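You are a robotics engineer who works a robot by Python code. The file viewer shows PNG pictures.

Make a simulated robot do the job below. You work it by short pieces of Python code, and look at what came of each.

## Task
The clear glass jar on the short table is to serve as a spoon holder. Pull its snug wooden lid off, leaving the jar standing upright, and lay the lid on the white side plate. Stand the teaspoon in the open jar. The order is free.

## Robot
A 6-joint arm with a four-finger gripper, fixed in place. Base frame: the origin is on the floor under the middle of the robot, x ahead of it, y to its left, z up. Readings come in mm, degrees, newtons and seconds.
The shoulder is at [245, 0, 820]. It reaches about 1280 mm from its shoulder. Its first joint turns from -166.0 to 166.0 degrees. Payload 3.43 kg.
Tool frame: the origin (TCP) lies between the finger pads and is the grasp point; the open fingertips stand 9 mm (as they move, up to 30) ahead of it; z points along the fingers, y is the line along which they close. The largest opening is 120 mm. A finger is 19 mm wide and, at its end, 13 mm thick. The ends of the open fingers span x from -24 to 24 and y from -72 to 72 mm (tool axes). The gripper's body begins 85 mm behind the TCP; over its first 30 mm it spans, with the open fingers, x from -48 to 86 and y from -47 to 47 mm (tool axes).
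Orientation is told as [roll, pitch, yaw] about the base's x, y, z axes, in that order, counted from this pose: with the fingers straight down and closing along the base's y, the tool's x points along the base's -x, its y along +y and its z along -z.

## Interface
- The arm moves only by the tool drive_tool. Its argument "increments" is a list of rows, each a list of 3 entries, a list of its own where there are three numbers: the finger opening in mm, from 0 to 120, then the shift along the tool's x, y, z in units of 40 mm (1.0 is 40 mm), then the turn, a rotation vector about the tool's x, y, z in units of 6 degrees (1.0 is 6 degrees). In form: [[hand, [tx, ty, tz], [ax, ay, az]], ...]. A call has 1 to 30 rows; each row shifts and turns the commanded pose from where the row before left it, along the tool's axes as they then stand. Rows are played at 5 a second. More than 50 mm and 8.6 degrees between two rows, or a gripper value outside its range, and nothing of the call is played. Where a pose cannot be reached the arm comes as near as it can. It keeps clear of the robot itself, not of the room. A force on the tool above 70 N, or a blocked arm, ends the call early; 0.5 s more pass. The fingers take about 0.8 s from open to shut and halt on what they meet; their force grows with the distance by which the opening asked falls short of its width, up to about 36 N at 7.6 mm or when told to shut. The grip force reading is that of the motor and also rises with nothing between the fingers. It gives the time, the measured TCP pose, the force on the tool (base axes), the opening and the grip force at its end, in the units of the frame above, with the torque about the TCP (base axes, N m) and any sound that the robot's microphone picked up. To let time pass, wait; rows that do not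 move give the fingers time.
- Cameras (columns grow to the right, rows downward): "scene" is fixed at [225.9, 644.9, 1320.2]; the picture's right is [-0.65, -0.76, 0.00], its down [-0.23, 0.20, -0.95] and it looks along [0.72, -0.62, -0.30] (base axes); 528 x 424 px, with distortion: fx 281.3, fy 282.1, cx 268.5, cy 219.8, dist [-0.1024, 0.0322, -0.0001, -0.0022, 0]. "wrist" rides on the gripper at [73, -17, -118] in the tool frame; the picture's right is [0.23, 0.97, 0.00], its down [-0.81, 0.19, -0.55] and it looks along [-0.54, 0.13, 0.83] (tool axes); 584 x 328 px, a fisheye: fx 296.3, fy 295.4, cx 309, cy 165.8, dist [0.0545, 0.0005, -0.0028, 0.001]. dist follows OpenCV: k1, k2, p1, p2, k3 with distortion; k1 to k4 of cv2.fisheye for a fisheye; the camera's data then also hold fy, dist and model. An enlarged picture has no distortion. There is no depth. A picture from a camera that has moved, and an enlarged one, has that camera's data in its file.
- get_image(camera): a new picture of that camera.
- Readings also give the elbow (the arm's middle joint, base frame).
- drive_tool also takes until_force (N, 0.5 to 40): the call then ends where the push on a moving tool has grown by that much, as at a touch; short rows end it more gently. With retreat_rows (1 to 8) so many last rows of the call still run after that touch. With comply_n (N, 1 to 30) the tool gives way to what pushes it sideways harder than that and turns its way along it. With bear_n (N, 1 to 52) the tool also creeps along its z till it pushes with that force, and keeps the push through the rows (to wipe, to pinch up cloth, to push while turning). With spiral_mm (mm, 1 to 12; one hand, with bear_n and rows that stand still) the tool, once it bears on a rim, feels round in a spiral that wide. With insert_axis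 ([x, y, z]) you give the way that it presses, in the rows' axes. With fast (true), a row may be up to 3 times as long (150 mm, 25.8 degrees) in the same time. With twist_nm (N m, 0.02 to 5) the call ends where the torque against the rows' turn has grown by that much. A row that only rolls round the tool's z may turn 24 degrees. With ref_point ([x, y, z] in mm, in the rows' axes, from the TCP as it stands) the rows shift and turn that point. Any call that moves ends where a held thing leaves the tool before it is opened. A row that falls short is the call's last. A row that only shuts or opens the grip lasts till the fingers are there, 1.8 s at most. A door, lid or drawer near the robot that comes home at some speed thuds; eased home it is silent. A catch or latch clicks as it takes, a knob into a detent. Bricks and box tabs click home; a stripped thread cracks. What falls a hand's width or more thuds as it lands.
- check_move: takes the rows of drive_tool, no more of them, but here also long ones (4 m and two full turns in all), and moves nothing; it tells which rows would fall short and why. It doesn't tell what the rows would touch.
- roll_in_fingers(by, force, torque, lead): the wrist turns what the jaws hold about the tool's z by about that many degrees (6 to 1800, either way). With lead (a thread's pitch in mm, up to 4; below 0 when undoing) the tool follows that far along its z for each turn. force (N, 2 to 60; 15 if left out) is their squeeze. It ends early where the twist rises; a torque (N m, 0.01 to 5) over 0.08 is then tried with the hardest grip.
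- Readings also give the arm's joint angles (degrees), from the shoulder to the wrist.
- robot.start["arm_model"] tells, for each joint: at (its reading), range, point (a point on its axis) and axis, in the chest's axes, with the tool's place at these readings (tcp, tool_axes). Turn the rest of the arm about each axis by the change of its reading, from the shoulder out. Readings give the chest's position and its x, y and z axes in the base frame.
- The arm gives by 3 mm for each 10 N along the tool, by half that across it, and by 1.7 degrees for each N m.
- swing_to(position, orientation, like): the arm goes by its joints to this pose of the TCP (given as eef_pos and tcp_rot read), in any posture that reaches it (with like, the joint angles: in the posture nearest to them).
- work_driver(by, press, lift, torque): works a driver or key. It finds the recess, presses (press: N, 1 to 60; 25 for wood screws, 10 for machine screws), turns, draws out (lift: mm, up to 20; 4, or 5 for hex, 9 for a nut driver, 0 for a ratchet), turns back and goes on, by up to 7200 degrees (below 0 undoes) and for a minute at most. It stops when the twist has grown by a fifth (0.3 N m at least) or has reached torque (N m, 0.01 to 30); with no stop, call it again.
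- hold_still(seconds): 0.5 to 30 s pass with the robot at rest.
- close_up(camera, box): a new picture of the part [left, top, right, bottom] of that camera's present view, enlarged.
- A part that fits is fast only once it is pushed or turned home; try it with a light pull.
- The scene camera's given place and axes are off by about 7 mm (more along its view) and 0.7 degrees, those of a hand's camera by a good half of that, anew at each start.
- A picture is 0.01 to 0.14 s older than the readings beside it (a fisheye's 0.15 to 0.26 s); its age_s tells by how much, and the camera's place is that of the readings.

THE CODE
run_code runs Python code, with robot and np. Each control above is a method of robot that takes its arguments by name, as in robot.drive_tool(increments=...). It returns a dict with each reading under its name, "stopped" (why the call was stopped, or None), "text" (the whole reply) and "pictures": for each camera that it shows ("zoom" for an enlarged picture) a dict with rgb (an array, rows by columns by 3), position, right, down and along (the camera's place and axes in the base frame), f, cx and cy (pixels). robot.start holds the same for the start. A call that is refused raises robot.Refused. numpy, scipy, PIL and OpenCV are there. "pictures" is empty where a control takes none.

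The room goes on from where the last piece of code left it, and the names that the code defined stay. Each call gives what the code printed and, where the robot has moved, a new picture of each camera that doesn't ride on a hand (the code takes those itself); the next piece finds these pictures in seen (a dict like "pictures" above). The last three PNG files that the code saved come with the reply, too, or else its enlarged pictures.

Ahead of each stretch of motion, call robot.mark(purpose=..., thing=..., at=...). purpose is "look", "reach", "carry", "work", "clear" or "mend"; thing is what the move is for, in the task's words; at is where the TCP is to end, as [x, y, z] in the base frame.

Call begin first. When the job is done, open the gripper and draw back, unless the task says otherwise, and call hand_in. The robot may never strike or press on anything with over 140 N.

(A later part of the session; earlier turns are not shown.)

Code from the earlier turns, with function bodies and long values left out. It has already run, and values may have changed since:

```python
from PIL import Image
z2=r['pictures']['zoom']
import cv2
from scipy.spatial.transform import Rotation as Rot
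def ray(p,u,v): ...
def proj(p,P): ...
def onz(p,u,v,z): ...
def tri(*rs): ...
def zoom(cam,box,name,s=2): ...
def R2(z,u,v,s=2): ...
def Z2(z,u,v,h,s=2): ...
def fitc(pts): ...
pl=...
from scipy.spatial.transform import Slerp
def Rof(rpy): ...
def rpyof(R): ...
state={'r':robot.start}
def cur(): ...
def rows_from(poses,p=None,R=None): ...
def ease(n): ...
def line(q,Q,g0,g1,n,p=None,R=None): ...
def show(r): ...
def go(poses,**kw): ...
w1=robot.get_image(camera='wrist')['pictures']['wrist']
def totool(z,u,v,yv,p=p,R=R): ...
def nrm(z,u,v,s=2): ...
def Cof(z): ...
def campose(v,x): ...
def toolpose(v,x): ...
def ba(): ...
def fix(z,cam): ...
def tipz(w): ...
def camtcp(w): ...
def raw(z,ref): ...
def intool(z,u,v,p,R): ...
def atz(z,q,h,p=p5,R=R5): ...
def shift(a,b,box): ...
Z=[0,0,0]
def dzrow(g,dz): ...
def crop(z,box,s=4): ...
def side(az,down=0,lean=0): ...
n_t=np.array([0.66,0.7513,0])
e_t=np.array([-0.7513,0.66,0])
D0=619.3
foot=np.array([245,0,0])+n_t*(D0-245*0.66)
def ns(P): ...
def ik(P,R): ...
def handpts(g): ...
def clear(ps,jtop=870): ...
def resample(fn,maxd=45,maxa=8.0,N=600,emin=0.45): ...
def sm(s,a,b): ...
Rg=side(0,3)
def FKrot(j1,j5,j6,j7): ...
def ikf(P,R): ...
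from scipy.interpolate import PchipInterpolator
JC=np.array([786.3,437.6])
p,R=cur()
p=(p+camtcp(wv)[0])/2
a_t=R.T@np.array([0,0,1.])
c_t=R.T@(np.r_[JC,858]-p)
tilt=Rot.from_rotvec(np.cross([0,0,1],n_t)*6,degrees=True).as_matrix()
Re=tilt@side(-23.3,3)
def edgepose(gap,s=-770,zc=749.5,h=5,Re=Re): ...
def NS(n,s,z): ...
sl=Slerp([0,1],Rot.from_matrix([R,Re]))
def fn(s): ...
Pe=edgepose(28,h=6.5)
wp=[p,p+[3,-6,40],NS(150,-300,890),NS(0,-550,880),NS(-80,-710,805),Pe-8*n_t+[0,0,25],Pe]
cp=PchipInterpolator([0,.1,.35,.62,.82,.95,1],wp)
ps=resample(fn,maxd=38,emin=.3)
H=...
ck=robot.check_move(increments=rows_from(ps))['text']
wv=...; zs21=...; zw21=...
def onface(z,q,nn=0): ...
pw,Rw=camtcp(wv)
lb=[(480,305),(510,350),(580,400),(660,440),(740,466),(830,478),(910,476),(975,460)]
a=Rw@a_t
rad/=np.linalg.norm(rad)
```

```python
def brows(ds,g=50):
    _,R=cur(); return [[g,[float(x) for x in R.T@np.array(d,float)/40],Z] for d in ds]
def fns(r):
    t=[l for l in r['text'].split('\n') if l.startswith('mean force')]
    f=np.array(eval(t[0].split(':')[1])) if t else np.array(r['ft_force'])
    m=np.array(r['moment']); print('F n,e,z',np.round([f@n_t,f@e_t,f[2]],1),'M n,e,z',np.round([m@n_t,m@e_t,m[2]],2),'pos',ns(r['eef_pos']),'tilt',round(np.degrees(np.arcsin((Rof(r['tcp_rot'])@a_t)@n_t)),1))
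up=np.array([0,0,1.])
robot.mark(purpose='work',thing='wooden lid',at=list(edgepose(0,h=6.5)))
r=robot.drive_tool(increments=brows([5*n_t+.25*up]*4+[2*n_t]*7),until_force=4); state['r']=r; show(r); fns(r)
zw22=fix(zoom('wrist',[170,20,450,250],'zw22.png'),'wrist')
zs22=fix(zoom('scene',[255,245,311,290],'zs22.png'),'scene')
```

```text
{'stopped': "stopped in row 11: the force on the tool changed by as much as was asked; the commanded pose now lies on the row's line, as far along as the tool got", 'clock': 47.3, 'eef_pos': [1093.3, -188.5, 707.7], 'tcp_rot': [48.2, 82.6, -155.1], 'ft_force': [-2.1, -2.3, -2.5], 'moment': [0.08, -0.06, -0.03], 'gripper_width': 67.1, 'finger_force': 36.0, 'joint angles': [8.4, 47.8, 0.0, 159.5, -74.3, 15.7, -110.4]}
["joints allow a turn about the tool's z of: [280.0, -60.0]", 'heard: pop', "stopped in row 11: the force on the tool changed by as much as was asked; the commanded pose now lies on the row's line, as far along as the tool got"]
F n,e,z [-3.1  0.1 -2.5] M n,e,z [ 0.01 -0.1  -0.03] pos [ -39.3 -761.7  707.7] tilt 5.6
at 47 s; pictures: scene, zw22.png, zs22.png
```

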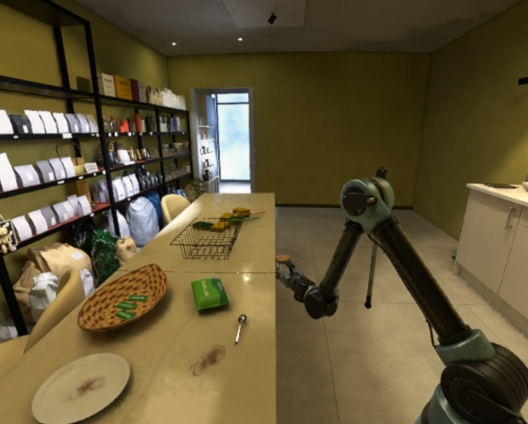

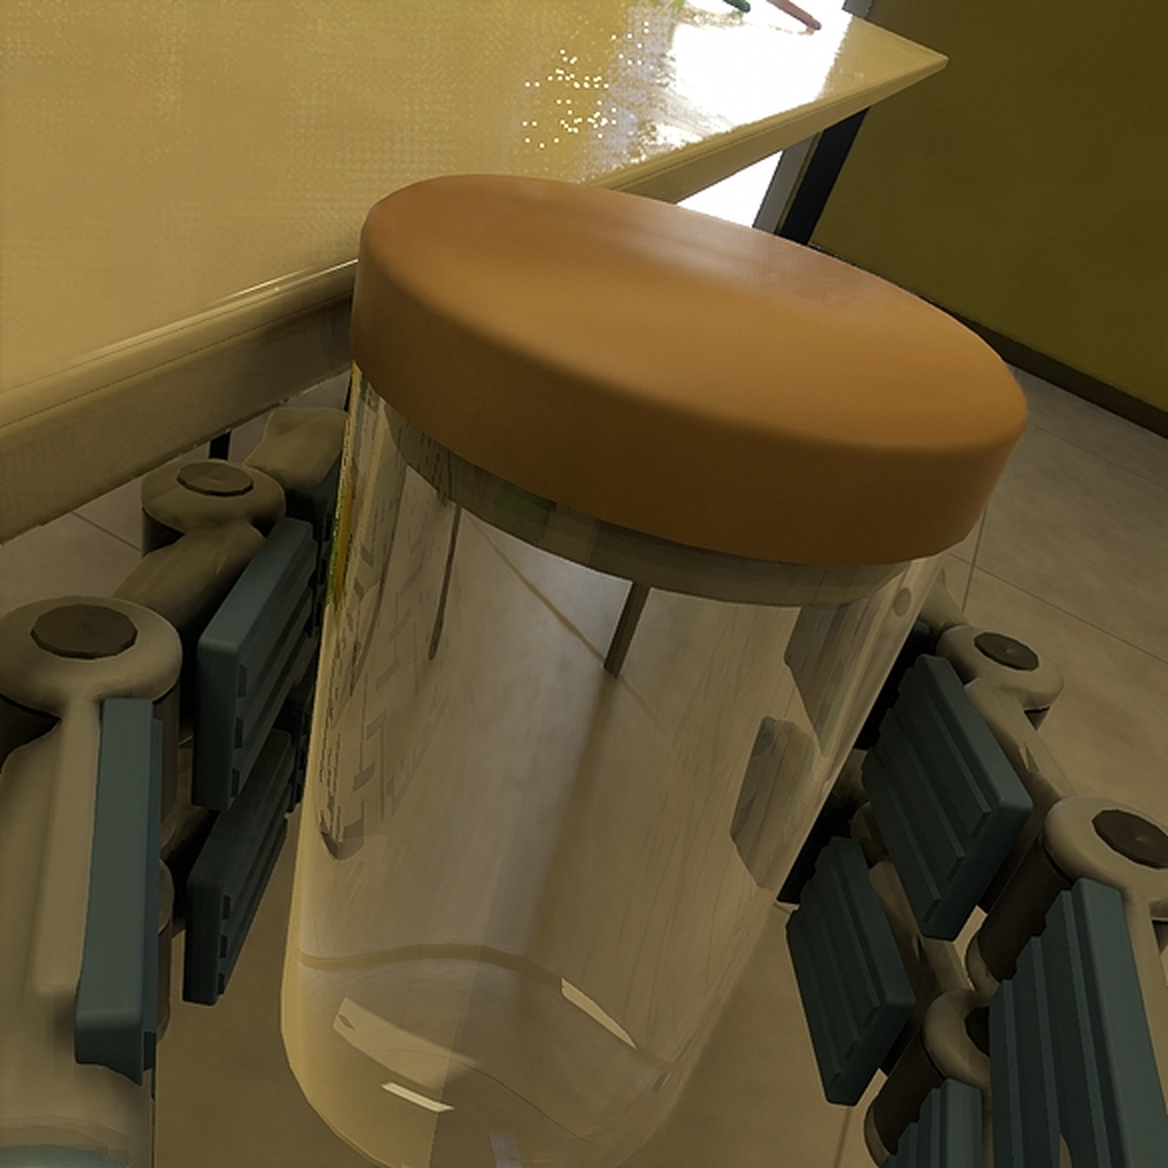

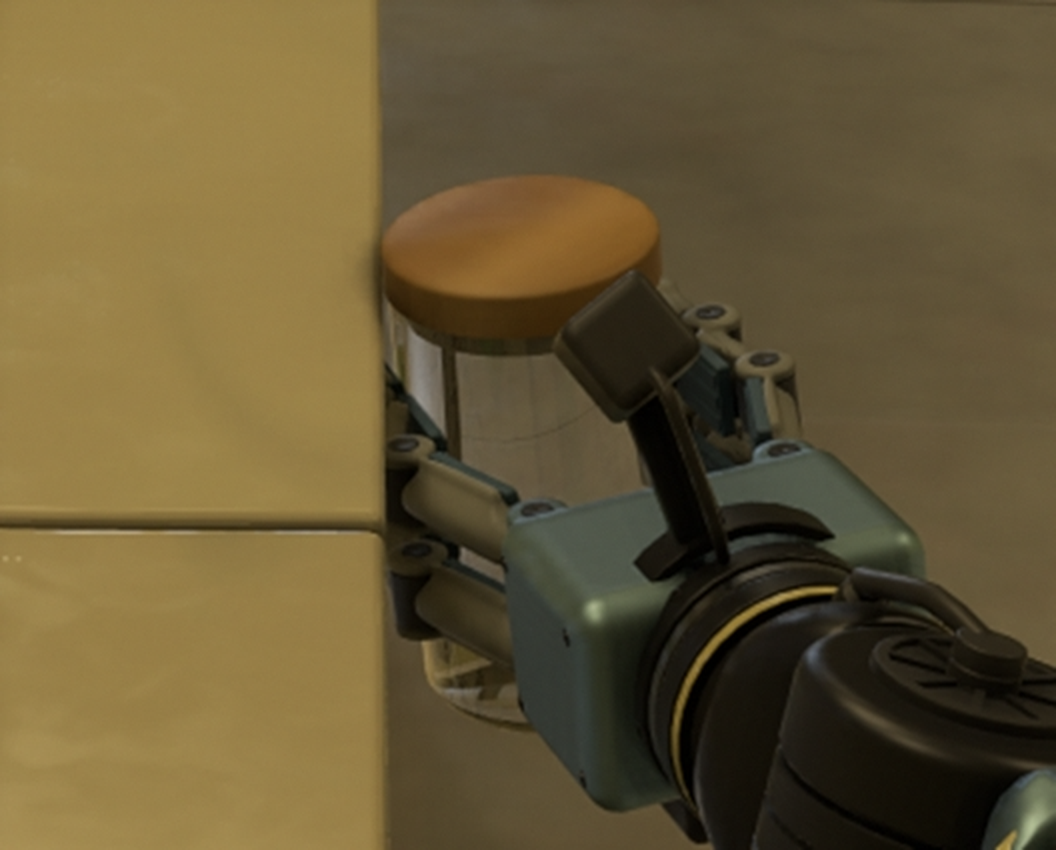

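```python
zw23=fix(zoom('wrist',[130,0,450,320],'zw23.png'),'wrist')
for nme,b in (('lid left',(490,200,560,380)),('lid front',(600,380,900,500)),('lid right',(940,300,1040,440)),('plug',(720,480,900,530)),('jar foot',(430,850,740,1010)),('finger L',(190,510,330,600)),('finger R',(1050,670,1160,770))):
    print(nme,shift(zw21,zw23,b))
A=np.abs(zw21['rgb'].astype(int)-zw23['rgb'].astype(int)).sum(2)
g1=cv2.cvtColor(zw21['rgb'],cv2.COLOR_RGB2GRAY);g2=cv2.cvtColor(zw23['rgb'],cv2.COLOR_RGB2GRAY)
Image.fromarray(np.dstack([g1,g2,g2])).resize((1168,1168),Image.LANCZOS).save('diff.png')
```

```text
lid left (-0.5, 8.0, 0.88)
lid front (9.0, 4.5, 0.98)
lid right (1.0, 1.0, 0.99)
plug (0.5, 2.0, 0.97)
jar foot (0.0, 0.0, 0.94)
finger L (0.0, 0.0, 0.83)
finger R (0.0, 0.0, 1.0)
at 47 s; pictures: zw23.png, diff.png
```

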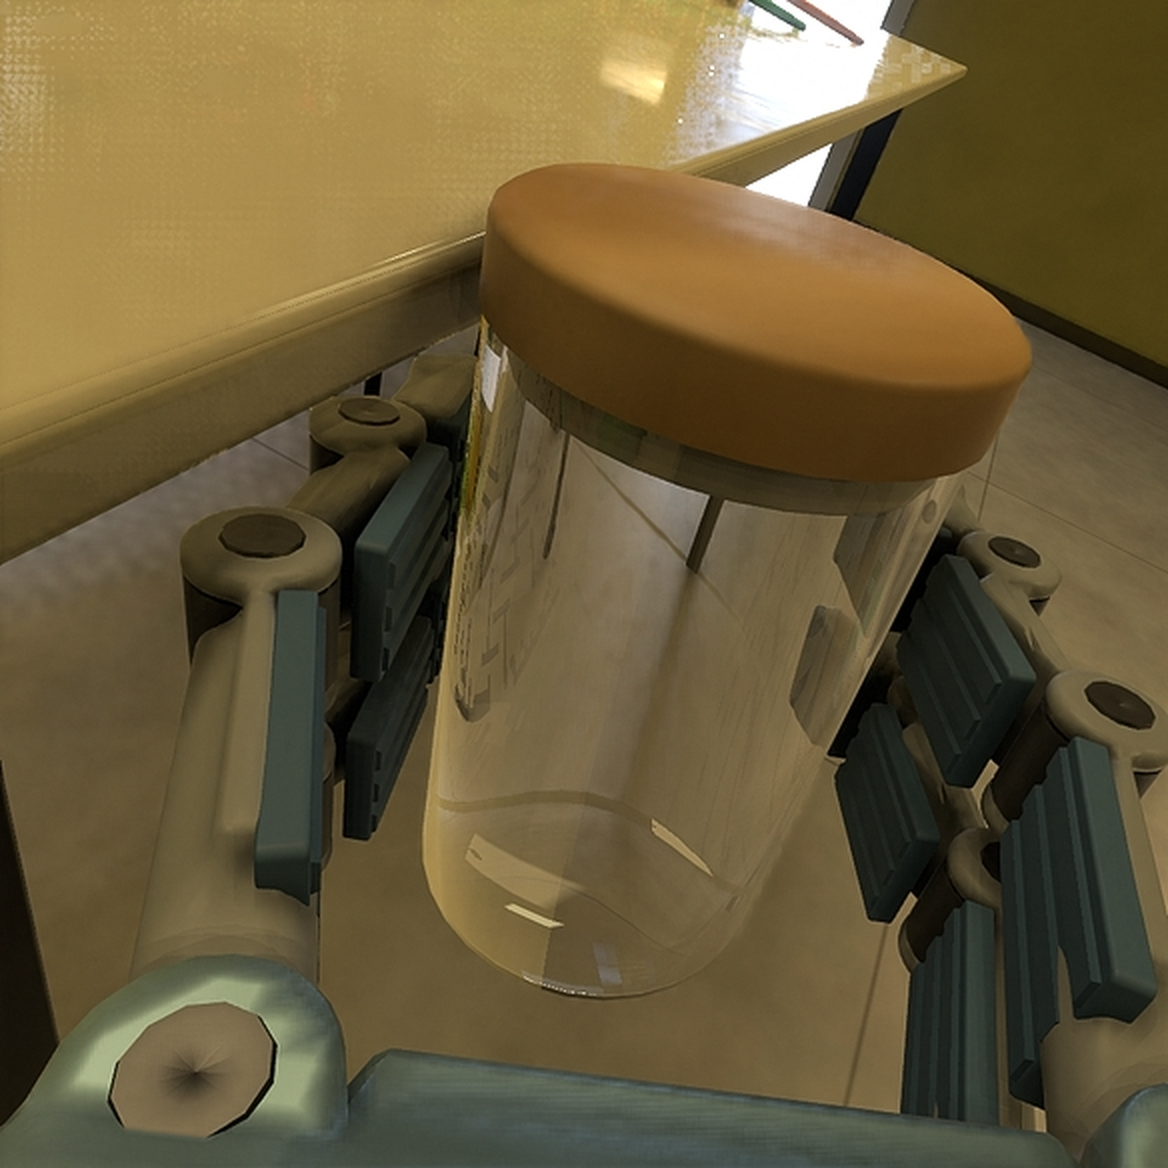

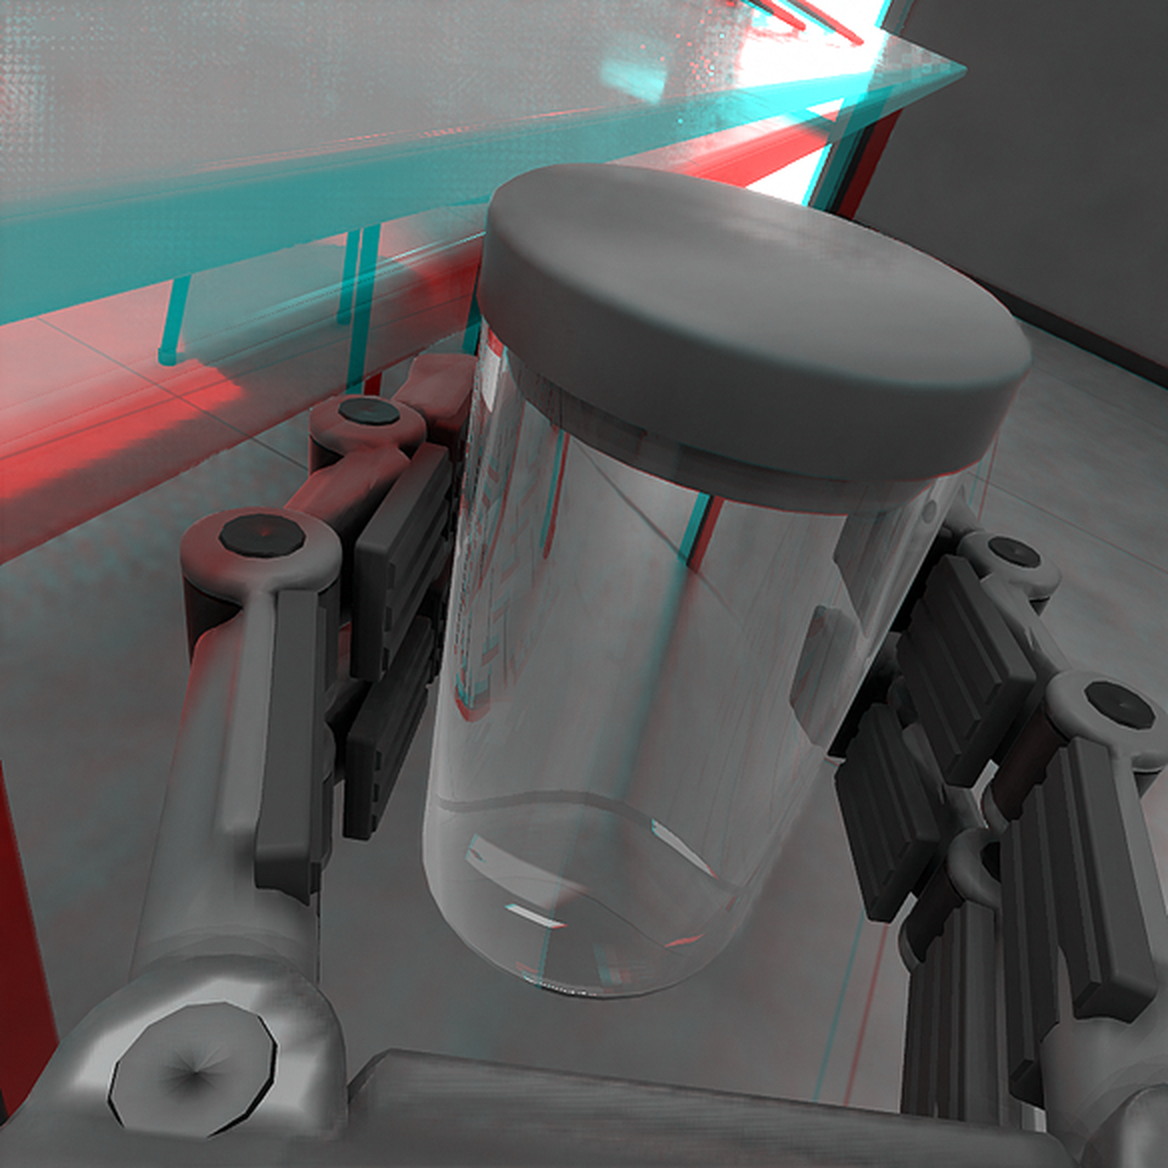

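```python
robot.mark(purpose='work',thing='wooden lid',at=list(np.array(state['r']['eef_pos'])-3*up))
r=robot.drive_tool(increments=brows([.3*n_t-.75*up]*2+[.1*n_t-.75*up]*2+[0*up]*3)); state['r']=r; show(r); fns(r)
zw24=fix(zoom('wrist',[130,0,450,320],'zw24.png'),'wrist')
g2=cv2.cvtColor(zw24['rgb'],cv2.COLOR_RGB2GRAY)
Image.fromarray(np.dstack([g1,g2,g2])).resize((1168,1168),Image.LANCZOS).save('diff.png')
```

```text
{'stopped': None, 'clock': 48.7, 'eef_pos': [1093.6, -188.1, 706.6], 'tcp_rot': [47.7, 82.8, -155.7], 'ft_force': [-3.4, -3.6, -2.8], 'moment': [0.18, -0.12, -0.04], 'gripper_width': 67.1, 'finger_force': 35.7, 'joint angles': [8.4, 48.1, 0.0, 159.7, -74.6, 15.7, -109.9]}
['mean force: [-2.71, -3.38, -2.84]', "joints allow a turn about the tool's z of: [280.0, -60.0]"]
F n,e,z [-4.3 -0.2 -2.8] M n,e,z [ 0.03 -0.21 -0.04] pos [ -38.8 -761.7  706.6] tilt 5.4
at 49 s; pictures: scene, zw24.png, diff.png
```

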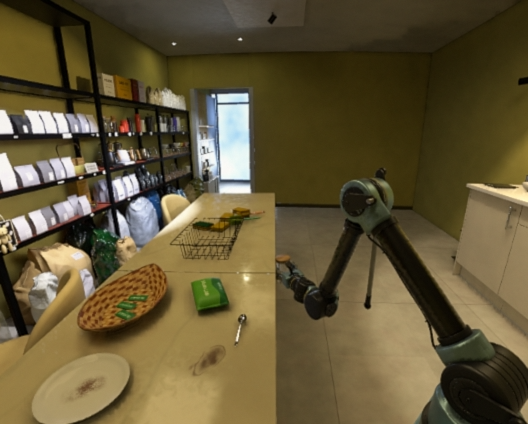

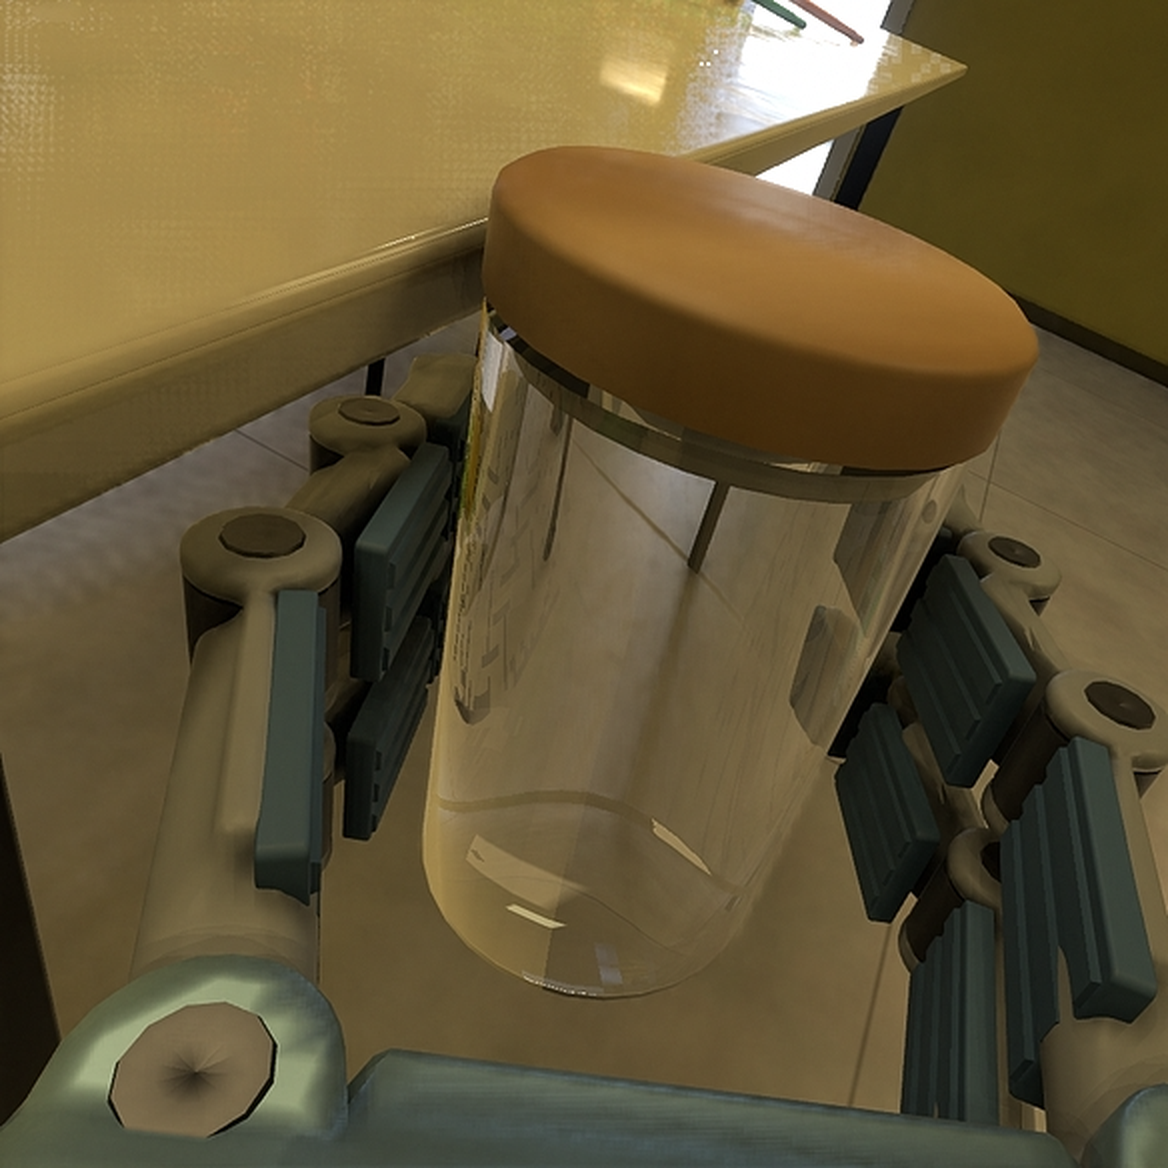

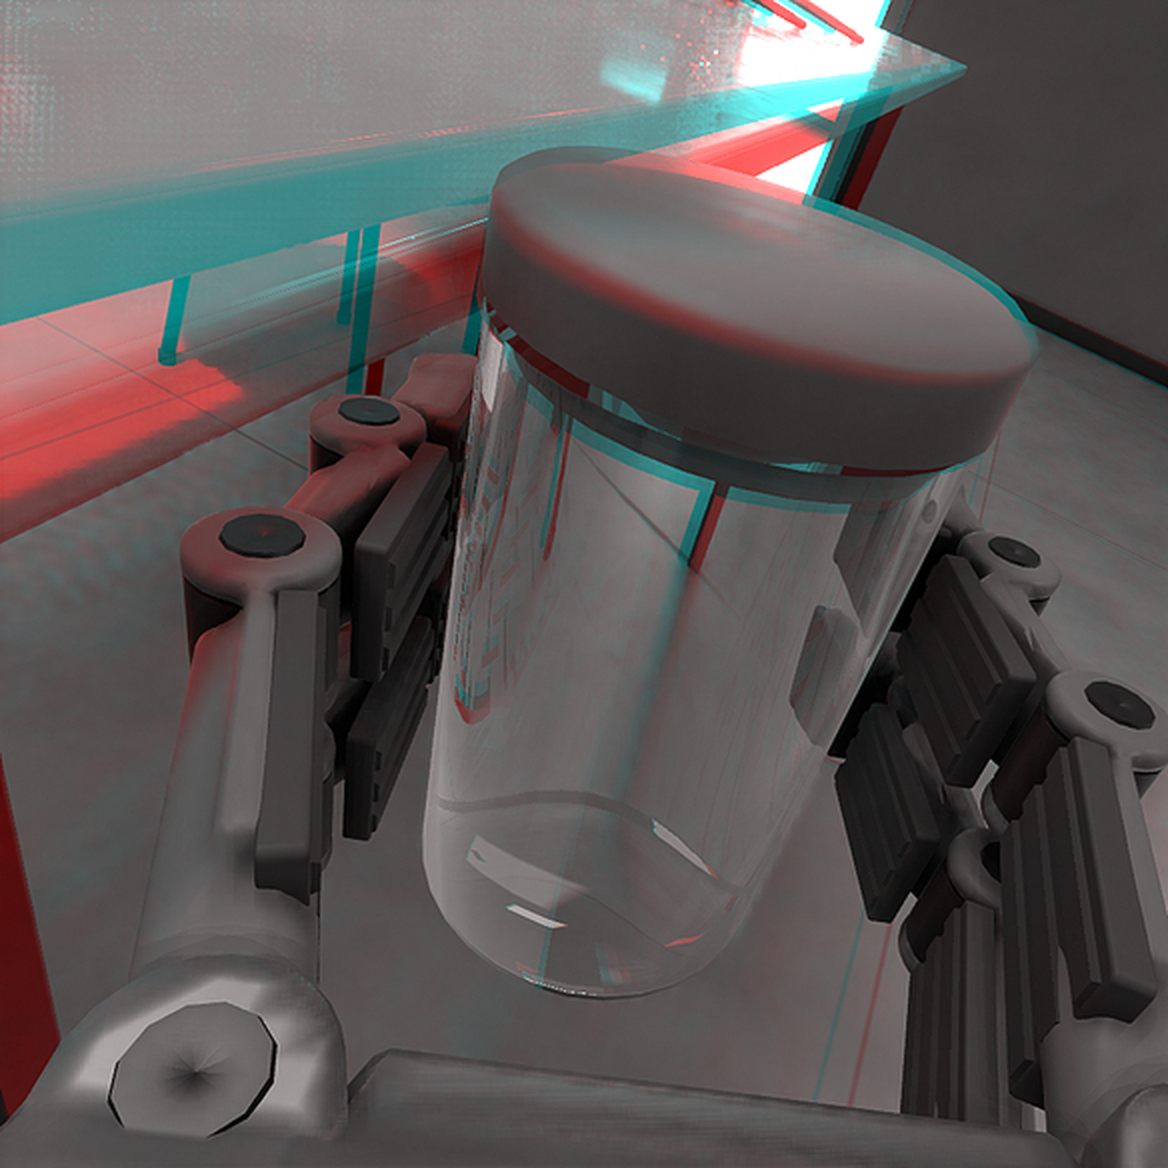

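```python
p,R=cur()
Pd=np.array([780.0,438.3,818.5])
wp=[p,p-12*n_t,p-31*n_t+[0,0,3],p-40*n_t+[0,0,30],NS(-80,-710,805),NS(0,-550,880),NS(150,-300,885),Pd+[3,-6,40],Pd+[0,0,12]]
cp=PchipInterpolator([0,.02,.05,.09,.2,.4,.66,.91,1],wp)
sl=Slerp([0,1],Rot.from_matrix([R,Rg]))
def fn(s): return (50,cp(s),sl(float(sm(s,.06,.88))).as_matrix())
pre=[(50,p-d*n_t,R) for d in (1.5,5)]
ps=pre+resample(lambda s: fn(.009+.991*s),maxd=38,emin=.3); print(len(ps))
for g,q,Q in ps[:8]:
    H=np.array([ns(x) for x in handpts(67)@Q.T+q]); bad=H[(H[:,2]>732)&(H[:,2]<756)]
    print(ns(q),'hand n at slab level',bad[:,0].max() if len(bad) else None)
print([round(float(np.linalg.norm(b[1]-a[1]))) for a,b in zip(ps,ps[1:])])
print(robot.check_move(increments=rows_from(ps))['text'])
```

```text
27
[ -40.3 -761.7  706.6] hand n at slab level -60.6
[ -43.8 -761.7  706.6] hand n at slab level -64.1
[ -55.1 -761.7  706.8] hand n at slab level -33.4
[ -77.4 -762.5  729.1] hand n at slab level -21.0
[ -82.1 -749.5  762.2] hand n at slab level -28.4
[ -81.9 -726.   789.9] hand n at slab level -70.4
[ -77.4 -699.2  814.1] hand n at slab level None
[ -66.4 -671.1  834.4] hand n at slab level None
[4, 11, 32, 36, 36, 36, 36, 36, 36, 36, 36, 36, 36, 36, 36, 36, 36, 36, 36, 36, 36, 36, 36, 36, 33, 11]
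every row is in reach
at 49 s; pictures: scene
```

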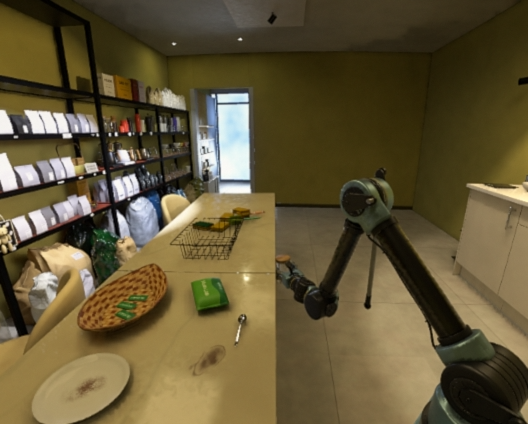

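```python
ps2=ps[:3]+[(50,p-31*n_t+[0,0,3],R)]+ps[3:]
robot.mark(purpose='carry',thing='glass jar',at=list(Pd))
r=go(ps2)
wv=robot.get_image(camera='wrist')['pictures']['wrist']; print(camtcp(wv)[0],rpyof(camtcp(wv)[1]))
print('jar axis',cur()[1]@a_t)
zw25=fix(zoom('wrist',[130,0,450,320],'zw25.png'),'wrist')
```

```text
{'stopped': None, 'clock': 54.7, 'eef_pos': [783.6, 438.9, 826.7], 'tcp_rot': [6.5, 86.8, -173.6], 'ft_force': [-0.4, 0.2, -2.9], 'moment': [0.02, 0.01, 0.01], 'gripper_width': 67.1, 'finger_force': 36.1, 'joint angles': [-57.1, 29.6, 0.0, 156.5, -87.1, 57.1, -91.9]}
["joints allow a turn about the tool's z of: [260.0, -80.0]"]
[782.42 438.04 826.37] [   6.44   86.74 -173.34]
jar axis [0. 0. 1.]
at 55 s; pictures: scene, zw25.png
```

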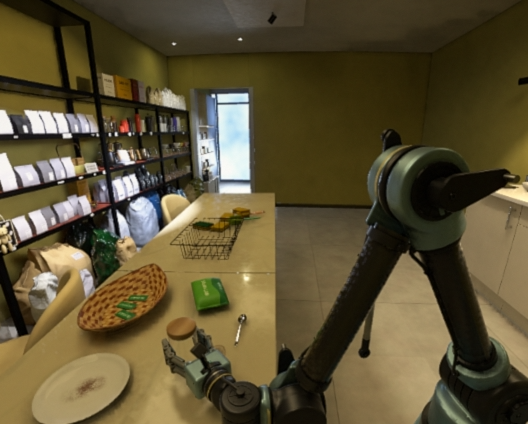

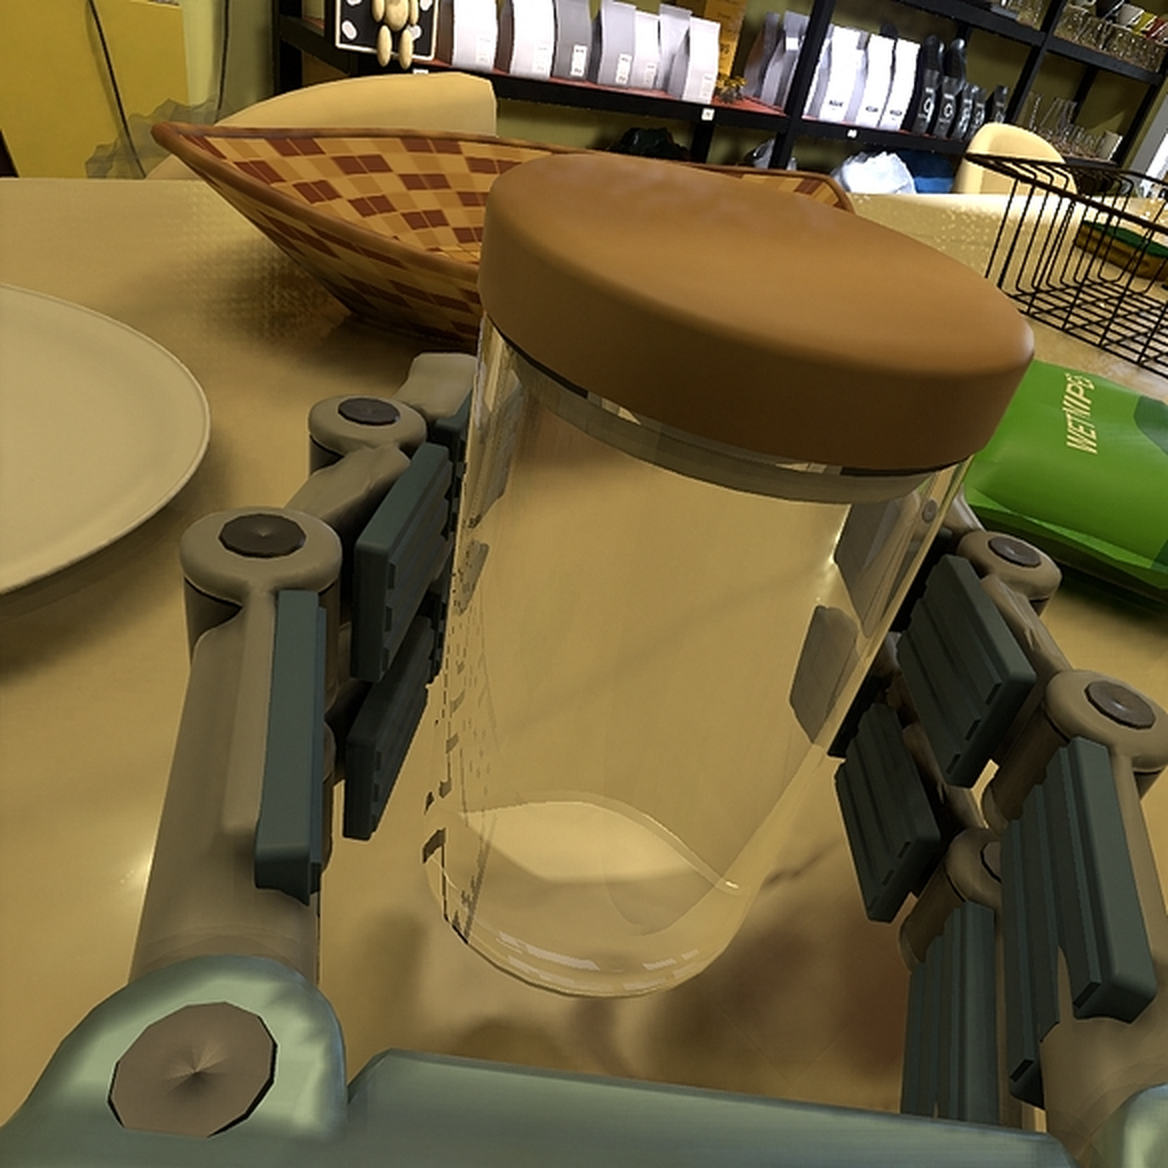

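```python
robot.mark(purpose='carry',thing='glass jar',at=[783,438.5,818.5])
r=robot.drive_tool(increments=brows([-d*up for d in (3,2.5,1.5,1,.6,0,0)])); state['r']=r; show(r)
```

```text
{'stopped': None, 'clock': 56.2, 'eef_pos': [782.5, 438.4, 818.4], 'tcp_rot': [5.9, 87.0, -174.1], 'ft_force': [-0.1, 0.0, 0.1], 'moment': [0.06, -0.11, 0.04], 'gripper_width': 67.1, 'finger_force': 35.9, 'joint angles': [-57.1, 30.7, 0.0, 157.8, -87.3, 57.0, -91.8]}
['mean force: [-0.09, 0.06, 1.07]', "joints allow a turn about the tool's z of: [260.0, -80.0]"]
at 56 s; pictures: scene
```

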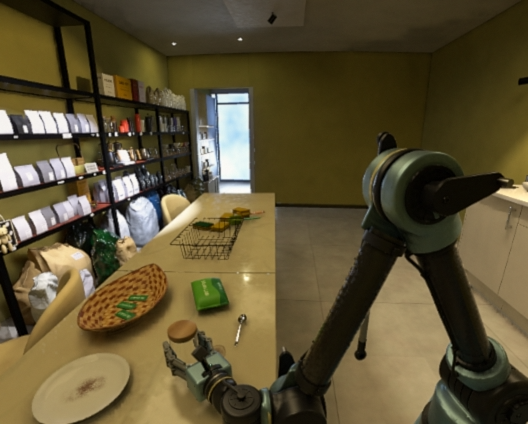

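```python
p,R=cur(); JC=(p+R@c_t)[:2]; print(JC)
Pt=np.r_[JC,922]; Rt=Rof([0,0,72])
qa,qb=ikf(p,R),ikf(Pt,Rt); print(qa,qb)
cp=PchipInterpolator([0,.1,.3,.65,1],[p,p+[-18,0,14],p+[-36,0,72],p+[-20,0,112],Pt])
def fn(s):
    v=np.clip((s-.08)/.92,0,1); v=.6*v+.4*v*v*(3-2*v)
    q=qa+(qb-qa)*v; return (118-22*sm(s,.6,1),cp(s),FKrot(*q))
ps=[(80,p,R),(112,p,R)]+resample(fn,maxd=35); print(len(ps)); cl=clear(ps,872); print(cl)
ck=robot.check_move(increments=rows_from(ps))['text']; print(ck)
if ck.startswith('every') and min(c[0] for c in cl[2:])>15:
    robot.mark(purpose='reach',thing='wooden lid',at=list(np.r_[JC,890]))
    r=go(ps)
    wv=robot.get_image(camera='wrist')['pictures']['wrist']; print(camtcp(wv)[0],rpyof(camtcp(wv)[1]))
    zw26=fix(zoom('wrist',[195,15,425,245],'zw26.png'),'wrist')
    zs26=fix(zoom('scene',[140,300,245,384],'zs26.png'),'scene')
    Image.fromarray(wv['rgb']).resize((1168,656),Image.LANCZOS).save('w26.png'); w26=fix(wv,'wrist')
```

```text
[789.55 438.61]
[-56.17 -86.41  56.23 -92.31] [-38.9   0.   90.  -33.1]
21
[(5, 25), (21, 25), (24, 33), (23, 52), (25, 75), (32, 87), (34, 92), (37, 96), (38, 101), (38, 106), (39, 112), (39, 118), (41, 123), (42, 128), (42, 132), (42, 137), (41, 141), (39, 145), (37, 148), (33, 151), (32, 151)]
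every row is in reach
{'stopped': None, 'clock': 62.0, 'eef_pos': [789.8, 438.2, 922.1], 'tcp_rot': [0.3, 0.1, 72.2], 'ft_force': [-0.4, 0.9, -1.1], 'moment': [0.03, -0.01, -0.02], 'gripper_width': 95.8, 'finger_force': 0.0, 'joint angles': [-39.6, 18.9, 0.0, 105.1, -0.4, 89.6, -32.5]}
["joints allow a turn about the tool's z of: [200.0, -140.0]"]
[787.17 439.06 922.18] [ 0.09  0.12 72.11]
at 62 s; pictures: scene, zw26.png, zs26.png, w26.png
```

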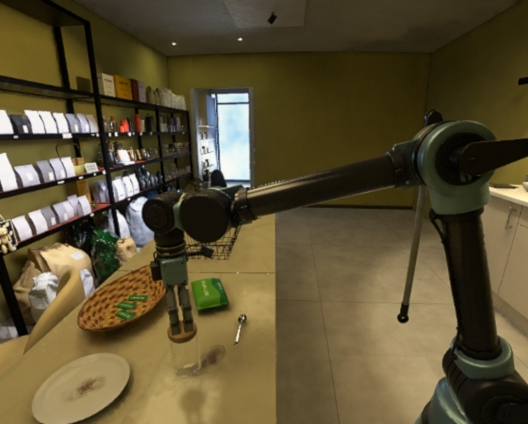

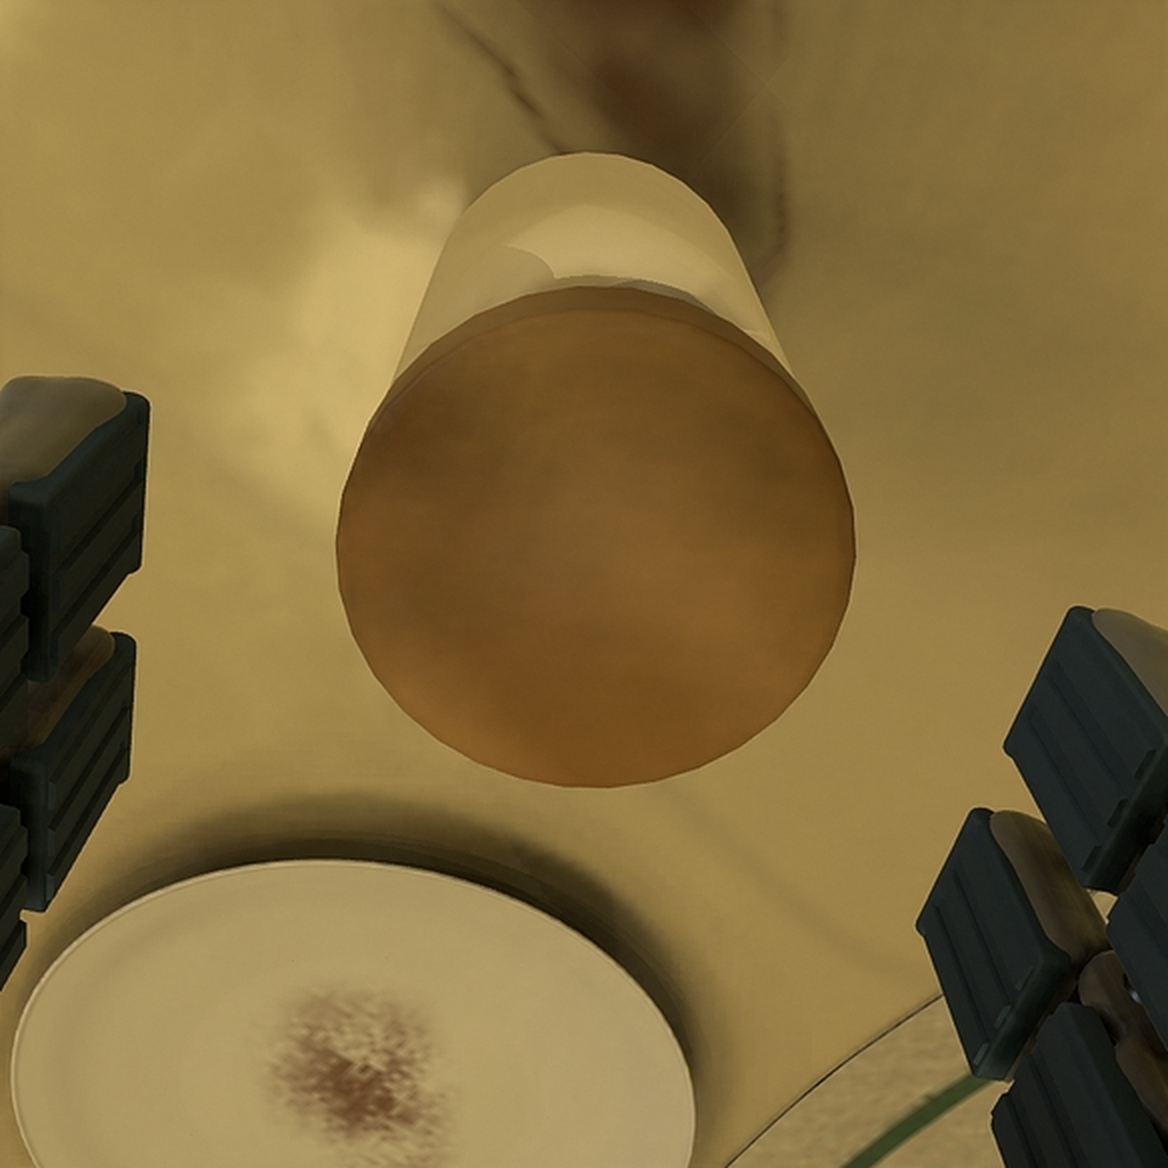

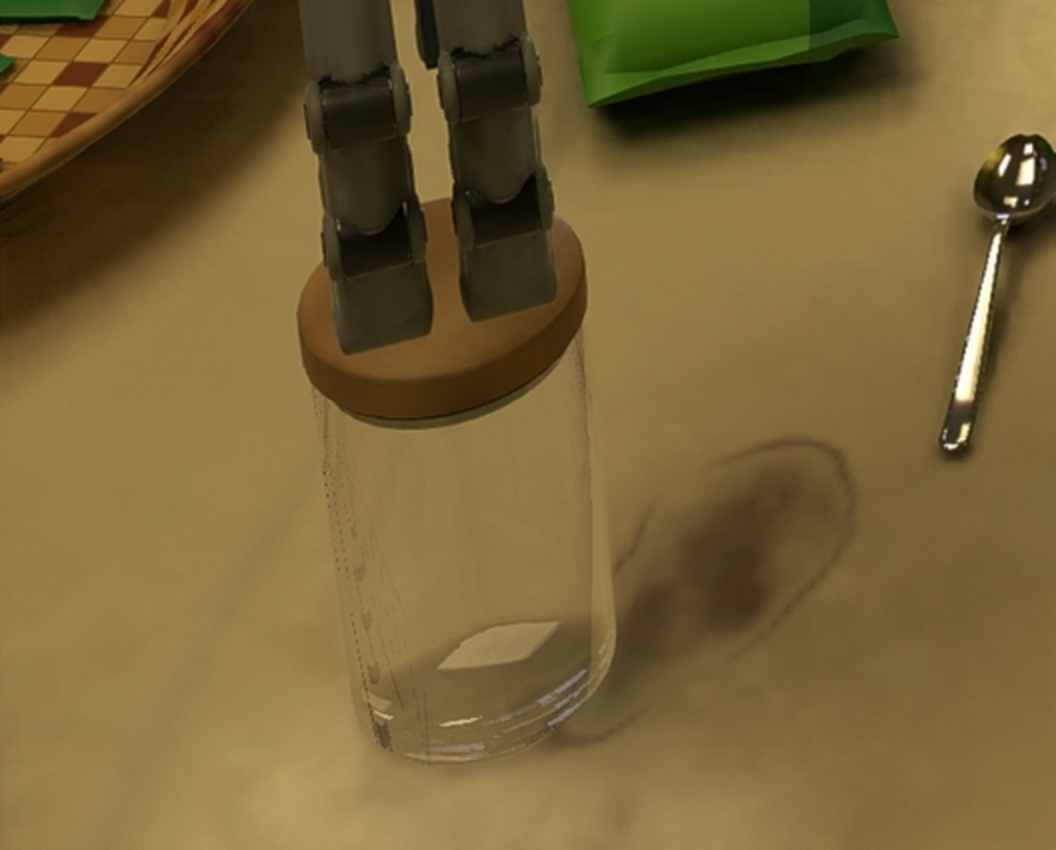

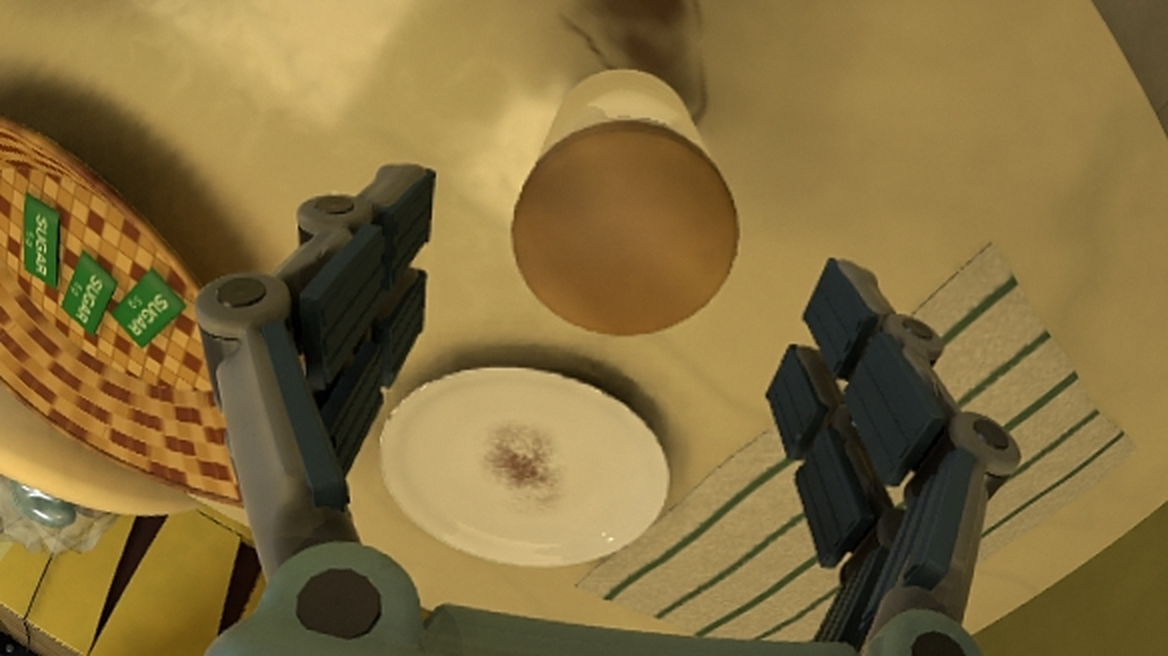

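```python
pw,Rw=camtcp(wv)
lt=[(336,545),(342,595),(355,645),(400,715),(460,757),(515,779),(575,788),(635,786),(700,770),(770,728),(820,670),(848,610),(856,555),(851,505),(343,490)]
for h in (868,870,872):
    c=fitc([Z2(zw26,*q,h) for q in lt]); print(h,c,Rw.T@(np.r_[c[0][:2],h]-pw))
plw=[(381,452),(395,405),(440,376),(500,367),(570,377),(630,407),(662,450),(668,485),(650,525),(600,555),(545,566),(470,553),(410,518)]
z2f=fix(z2,'scene')
for h in (760,765,770,775): print(h,'wrist',fitc([Z2(w26,*q,h) for q in plw]),'scene',fitc([onz(z2f,*q,h) for q in pl]))
w1f=fix(w1,'wrist')
print('stain',tri(R2(w26,521,462),ray(z2f,180,325),R2(w1f,960,240)))
jb3=[(465,212),(490,185),(540,160),(590,152),(650,164),(700,200),(728,238)]
print('foot',fitc([Z2(zw26,*q,752) for q in jb3]))
```

```text
868 (array([785.2, 441. ,  35.6]), np.float64(0.6)) [-1.35  2.39 54.18]
870 (array([785.2, 440.1,  35.2]), np.float64(0.6)) [-0.49  2.11 52.18]
872 (array([785.1, 439.1,  34.7]), np.float64(0.5)) [ 0.49  1.91 50.18]
760 wrist (array([873.6, 664.3, 101.4]), np.float64(1.7)) scene (array([880.3, 658.9, 100.6]), np.float64(2.1))
765 wrist (array([871.9, 658.8,  99.6]), np.float64(1.7)) scene (array([874.5, 658.7,  99.7]), np.float64(2.1))
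770 wrist (array([870.2, 653.4,  97.7]), np.float64(1.7)) scene (array([868.7, 658.5,  98.8]), np.float64(2.1))
775 wrist (array([868.5, 647.9,  95.9]), np.float64(1.6)) scene (array([862.9, 658.3,  97.9]), np.float64(2.1))
stain (array([872.49, 654.73, 753.96]), [3.5, 2.2, 2.9])
foot (array([785.4, 437.5,  33.1]), np.float64(0.2))
at 62 s; pictures: none, as the robot has not moved
```

```python
robot.mark(purpose='reach',thing='wooden lid',at=list(np.r_[785.5,439.5,890.5]))
rows=[[92,[0.1/40,1.0/40,10/40],Z],[86,[0.1/40,.95/40,12/40],Z],[82,[0,0,7/40],Z],[78,[0,0,2.3/40],Z],[63,Z,Z]]
r=robot.drive_tool(increments=rows); state['r']=r; show(r)
robot.mark(purpose='work',thing='wooden lid',at=list(np.r_[785.5,439.5,904]))
r=robot.drive_tool(increments=[dzrow(63,d) for d in (1.5,2.5,3,3.5,3.5,0,0)]); state['r']=r; show(r)
zs27=fix(zoom('scene',[140,300,245,384],'zs27.png'),'scene')
```

```text
{'stopped': None, 'clock': 63.7, 'eef_pos': [788.6, 439.9, 890.4], 'tcp_rot': [0.3, 0.1, 72.1], 'ft_force': [-0.4, -0.2, 0.0], 'moment': [-0.04, -0.03, 0.01], 'gripper_width': 68.8, 'finger_force': 21.7, 'joint angles': [-39.7, 20.0, 0.0, 109.0, -0.3, 89.8, -32.4]}
["joints allow a turn about the tool's z of: [200.0, -140.0]"]
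{'stopped': None, 'clock': 65.2, 'eef_pos': [789.1, 440.1, 904.6], 'tcp_rot': [0.4, 0.1, 72.2], 'ft_force': [0.6, 0.1, 0.3], 'moment': [-0.02, -0.01, -0.01], 'gripper_width': 68.8, 'finger_force': 20.9, 'joint angles': [-39.7, 19.5, 0.0, 107.3, -0.2, 89.7, -32.5]}
['mean force: [0.32, -0.13, -0.36]', "joints allow a turn about the tool's z of: [200.0, -140.0]"]
at 65 s; pictures: scene, zs27.png
```

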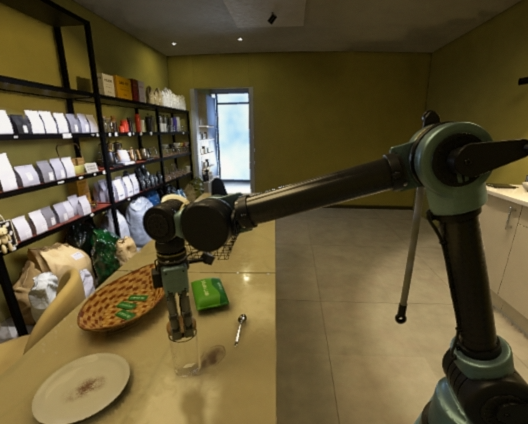

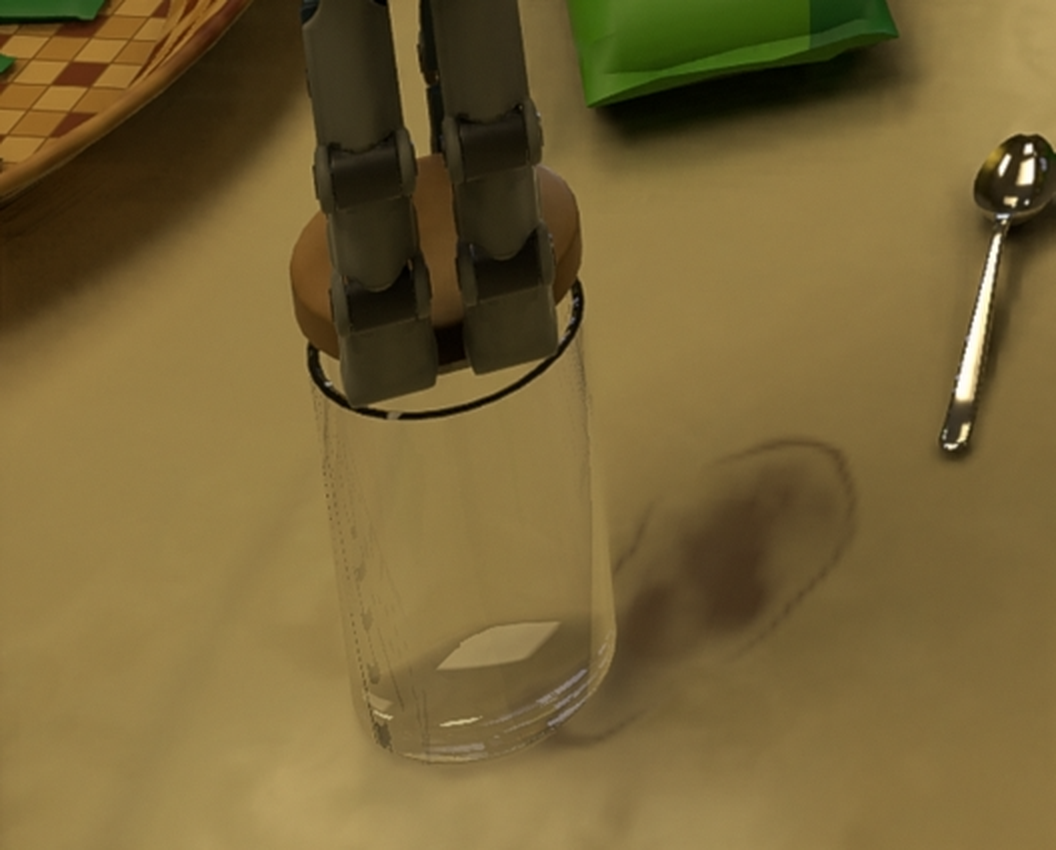

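```python
p,R=cur(); Pp=np.array([873.5,658.5,802.]); Rp=Rof([0,0,12])
d=Pp-p
cp=PchipInterpolator([0,.15,.45,.8,1],[p,p+[.04*d[0],.04*d[1],14],p+[.45*d[0],.45*d[1],8],np.r_[Pp[:2]-.07*d[:2],845],Pp])
sl=Slerp([0,1],Rot.from_matrix([R,Rp]))
def fn(s): return (63,cp(s),sl(float(np.clip(s/.95,0,1))).as_matrix())
ps=resample(fn,maxd=38,emin=.35); print(len(ps),clear(ps,858))
print(robot.check_move(increments=rows_from(ps))['text'])
robot.mark(purpose='carry',thing='wooden lid',at=[873.5,658.5,792])
r=go(ps)
r=robot.drive_tool(increments=[dzrow(63,-2)]*2+[dzrow(63,-1.2)]*10,until_force=2); state['r']=r; show(r)
zs28=fix(zoom('scene',[20,335,140,424],'zs28.png'),'scene')
zw28=fix(zoom('wrist',[130,0,480,328],'zw28.png'),'wrist')
```

```text
11 [(23, 131), (31, 139), (30, 138), (30, 136), (46, 133), (68, 122), (93, 105), (114, 85), (131, 60), (137, 35), (134, 23)]
every row is in reach
{'stopped': None, 'clock': 67.8, 'eef_pos': [876.1, 656.6, 803.7], 'tcp_rot': [-0.1, -0.2, 11.8], 'ft_force': [-0.2, -0.5, -0.4], 'moment': [0.0, -0.01, -0.02], 'gripper_width': 68.8, 'finger_force': 21.2, 'joint angles': [-46.9, 47.8, 0.0, 102.6, -0.8, 89.5, 35.1]}
["joints allow a turn about the tool's z of: [130.0, -200.0]"]
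{'stopped': "stopped in row 10: the force on the tool changed by as much as was asked; the commanded pose now lies on the row's line, as far along as the tool got", 'clock': 70.2, 'eef_pos': [873.8, 657.3, 791.4], 'tcp_rot': [-0.1, -0.2, 11.9], 'ft_force': [0.9, -0.5, 0.8], 'moment': [0.01, -0.03, -0.03], 'gripper_width': 68.8, 'finger_force': 21.5, 'joint angles': [-47.0, 48.2, 0.0, 103.9, -0.8, 89.5, 35.1]}
["joints allow a turn about the tool's z of: [130.0, -200.0]", "stopped in row 10: the force on the tool changed by as much as was asked; the commanded pose now lies on the row's line, as far along as the tool got"]
at 70 s; pictures: scene, zs28.png, zw28.png
```

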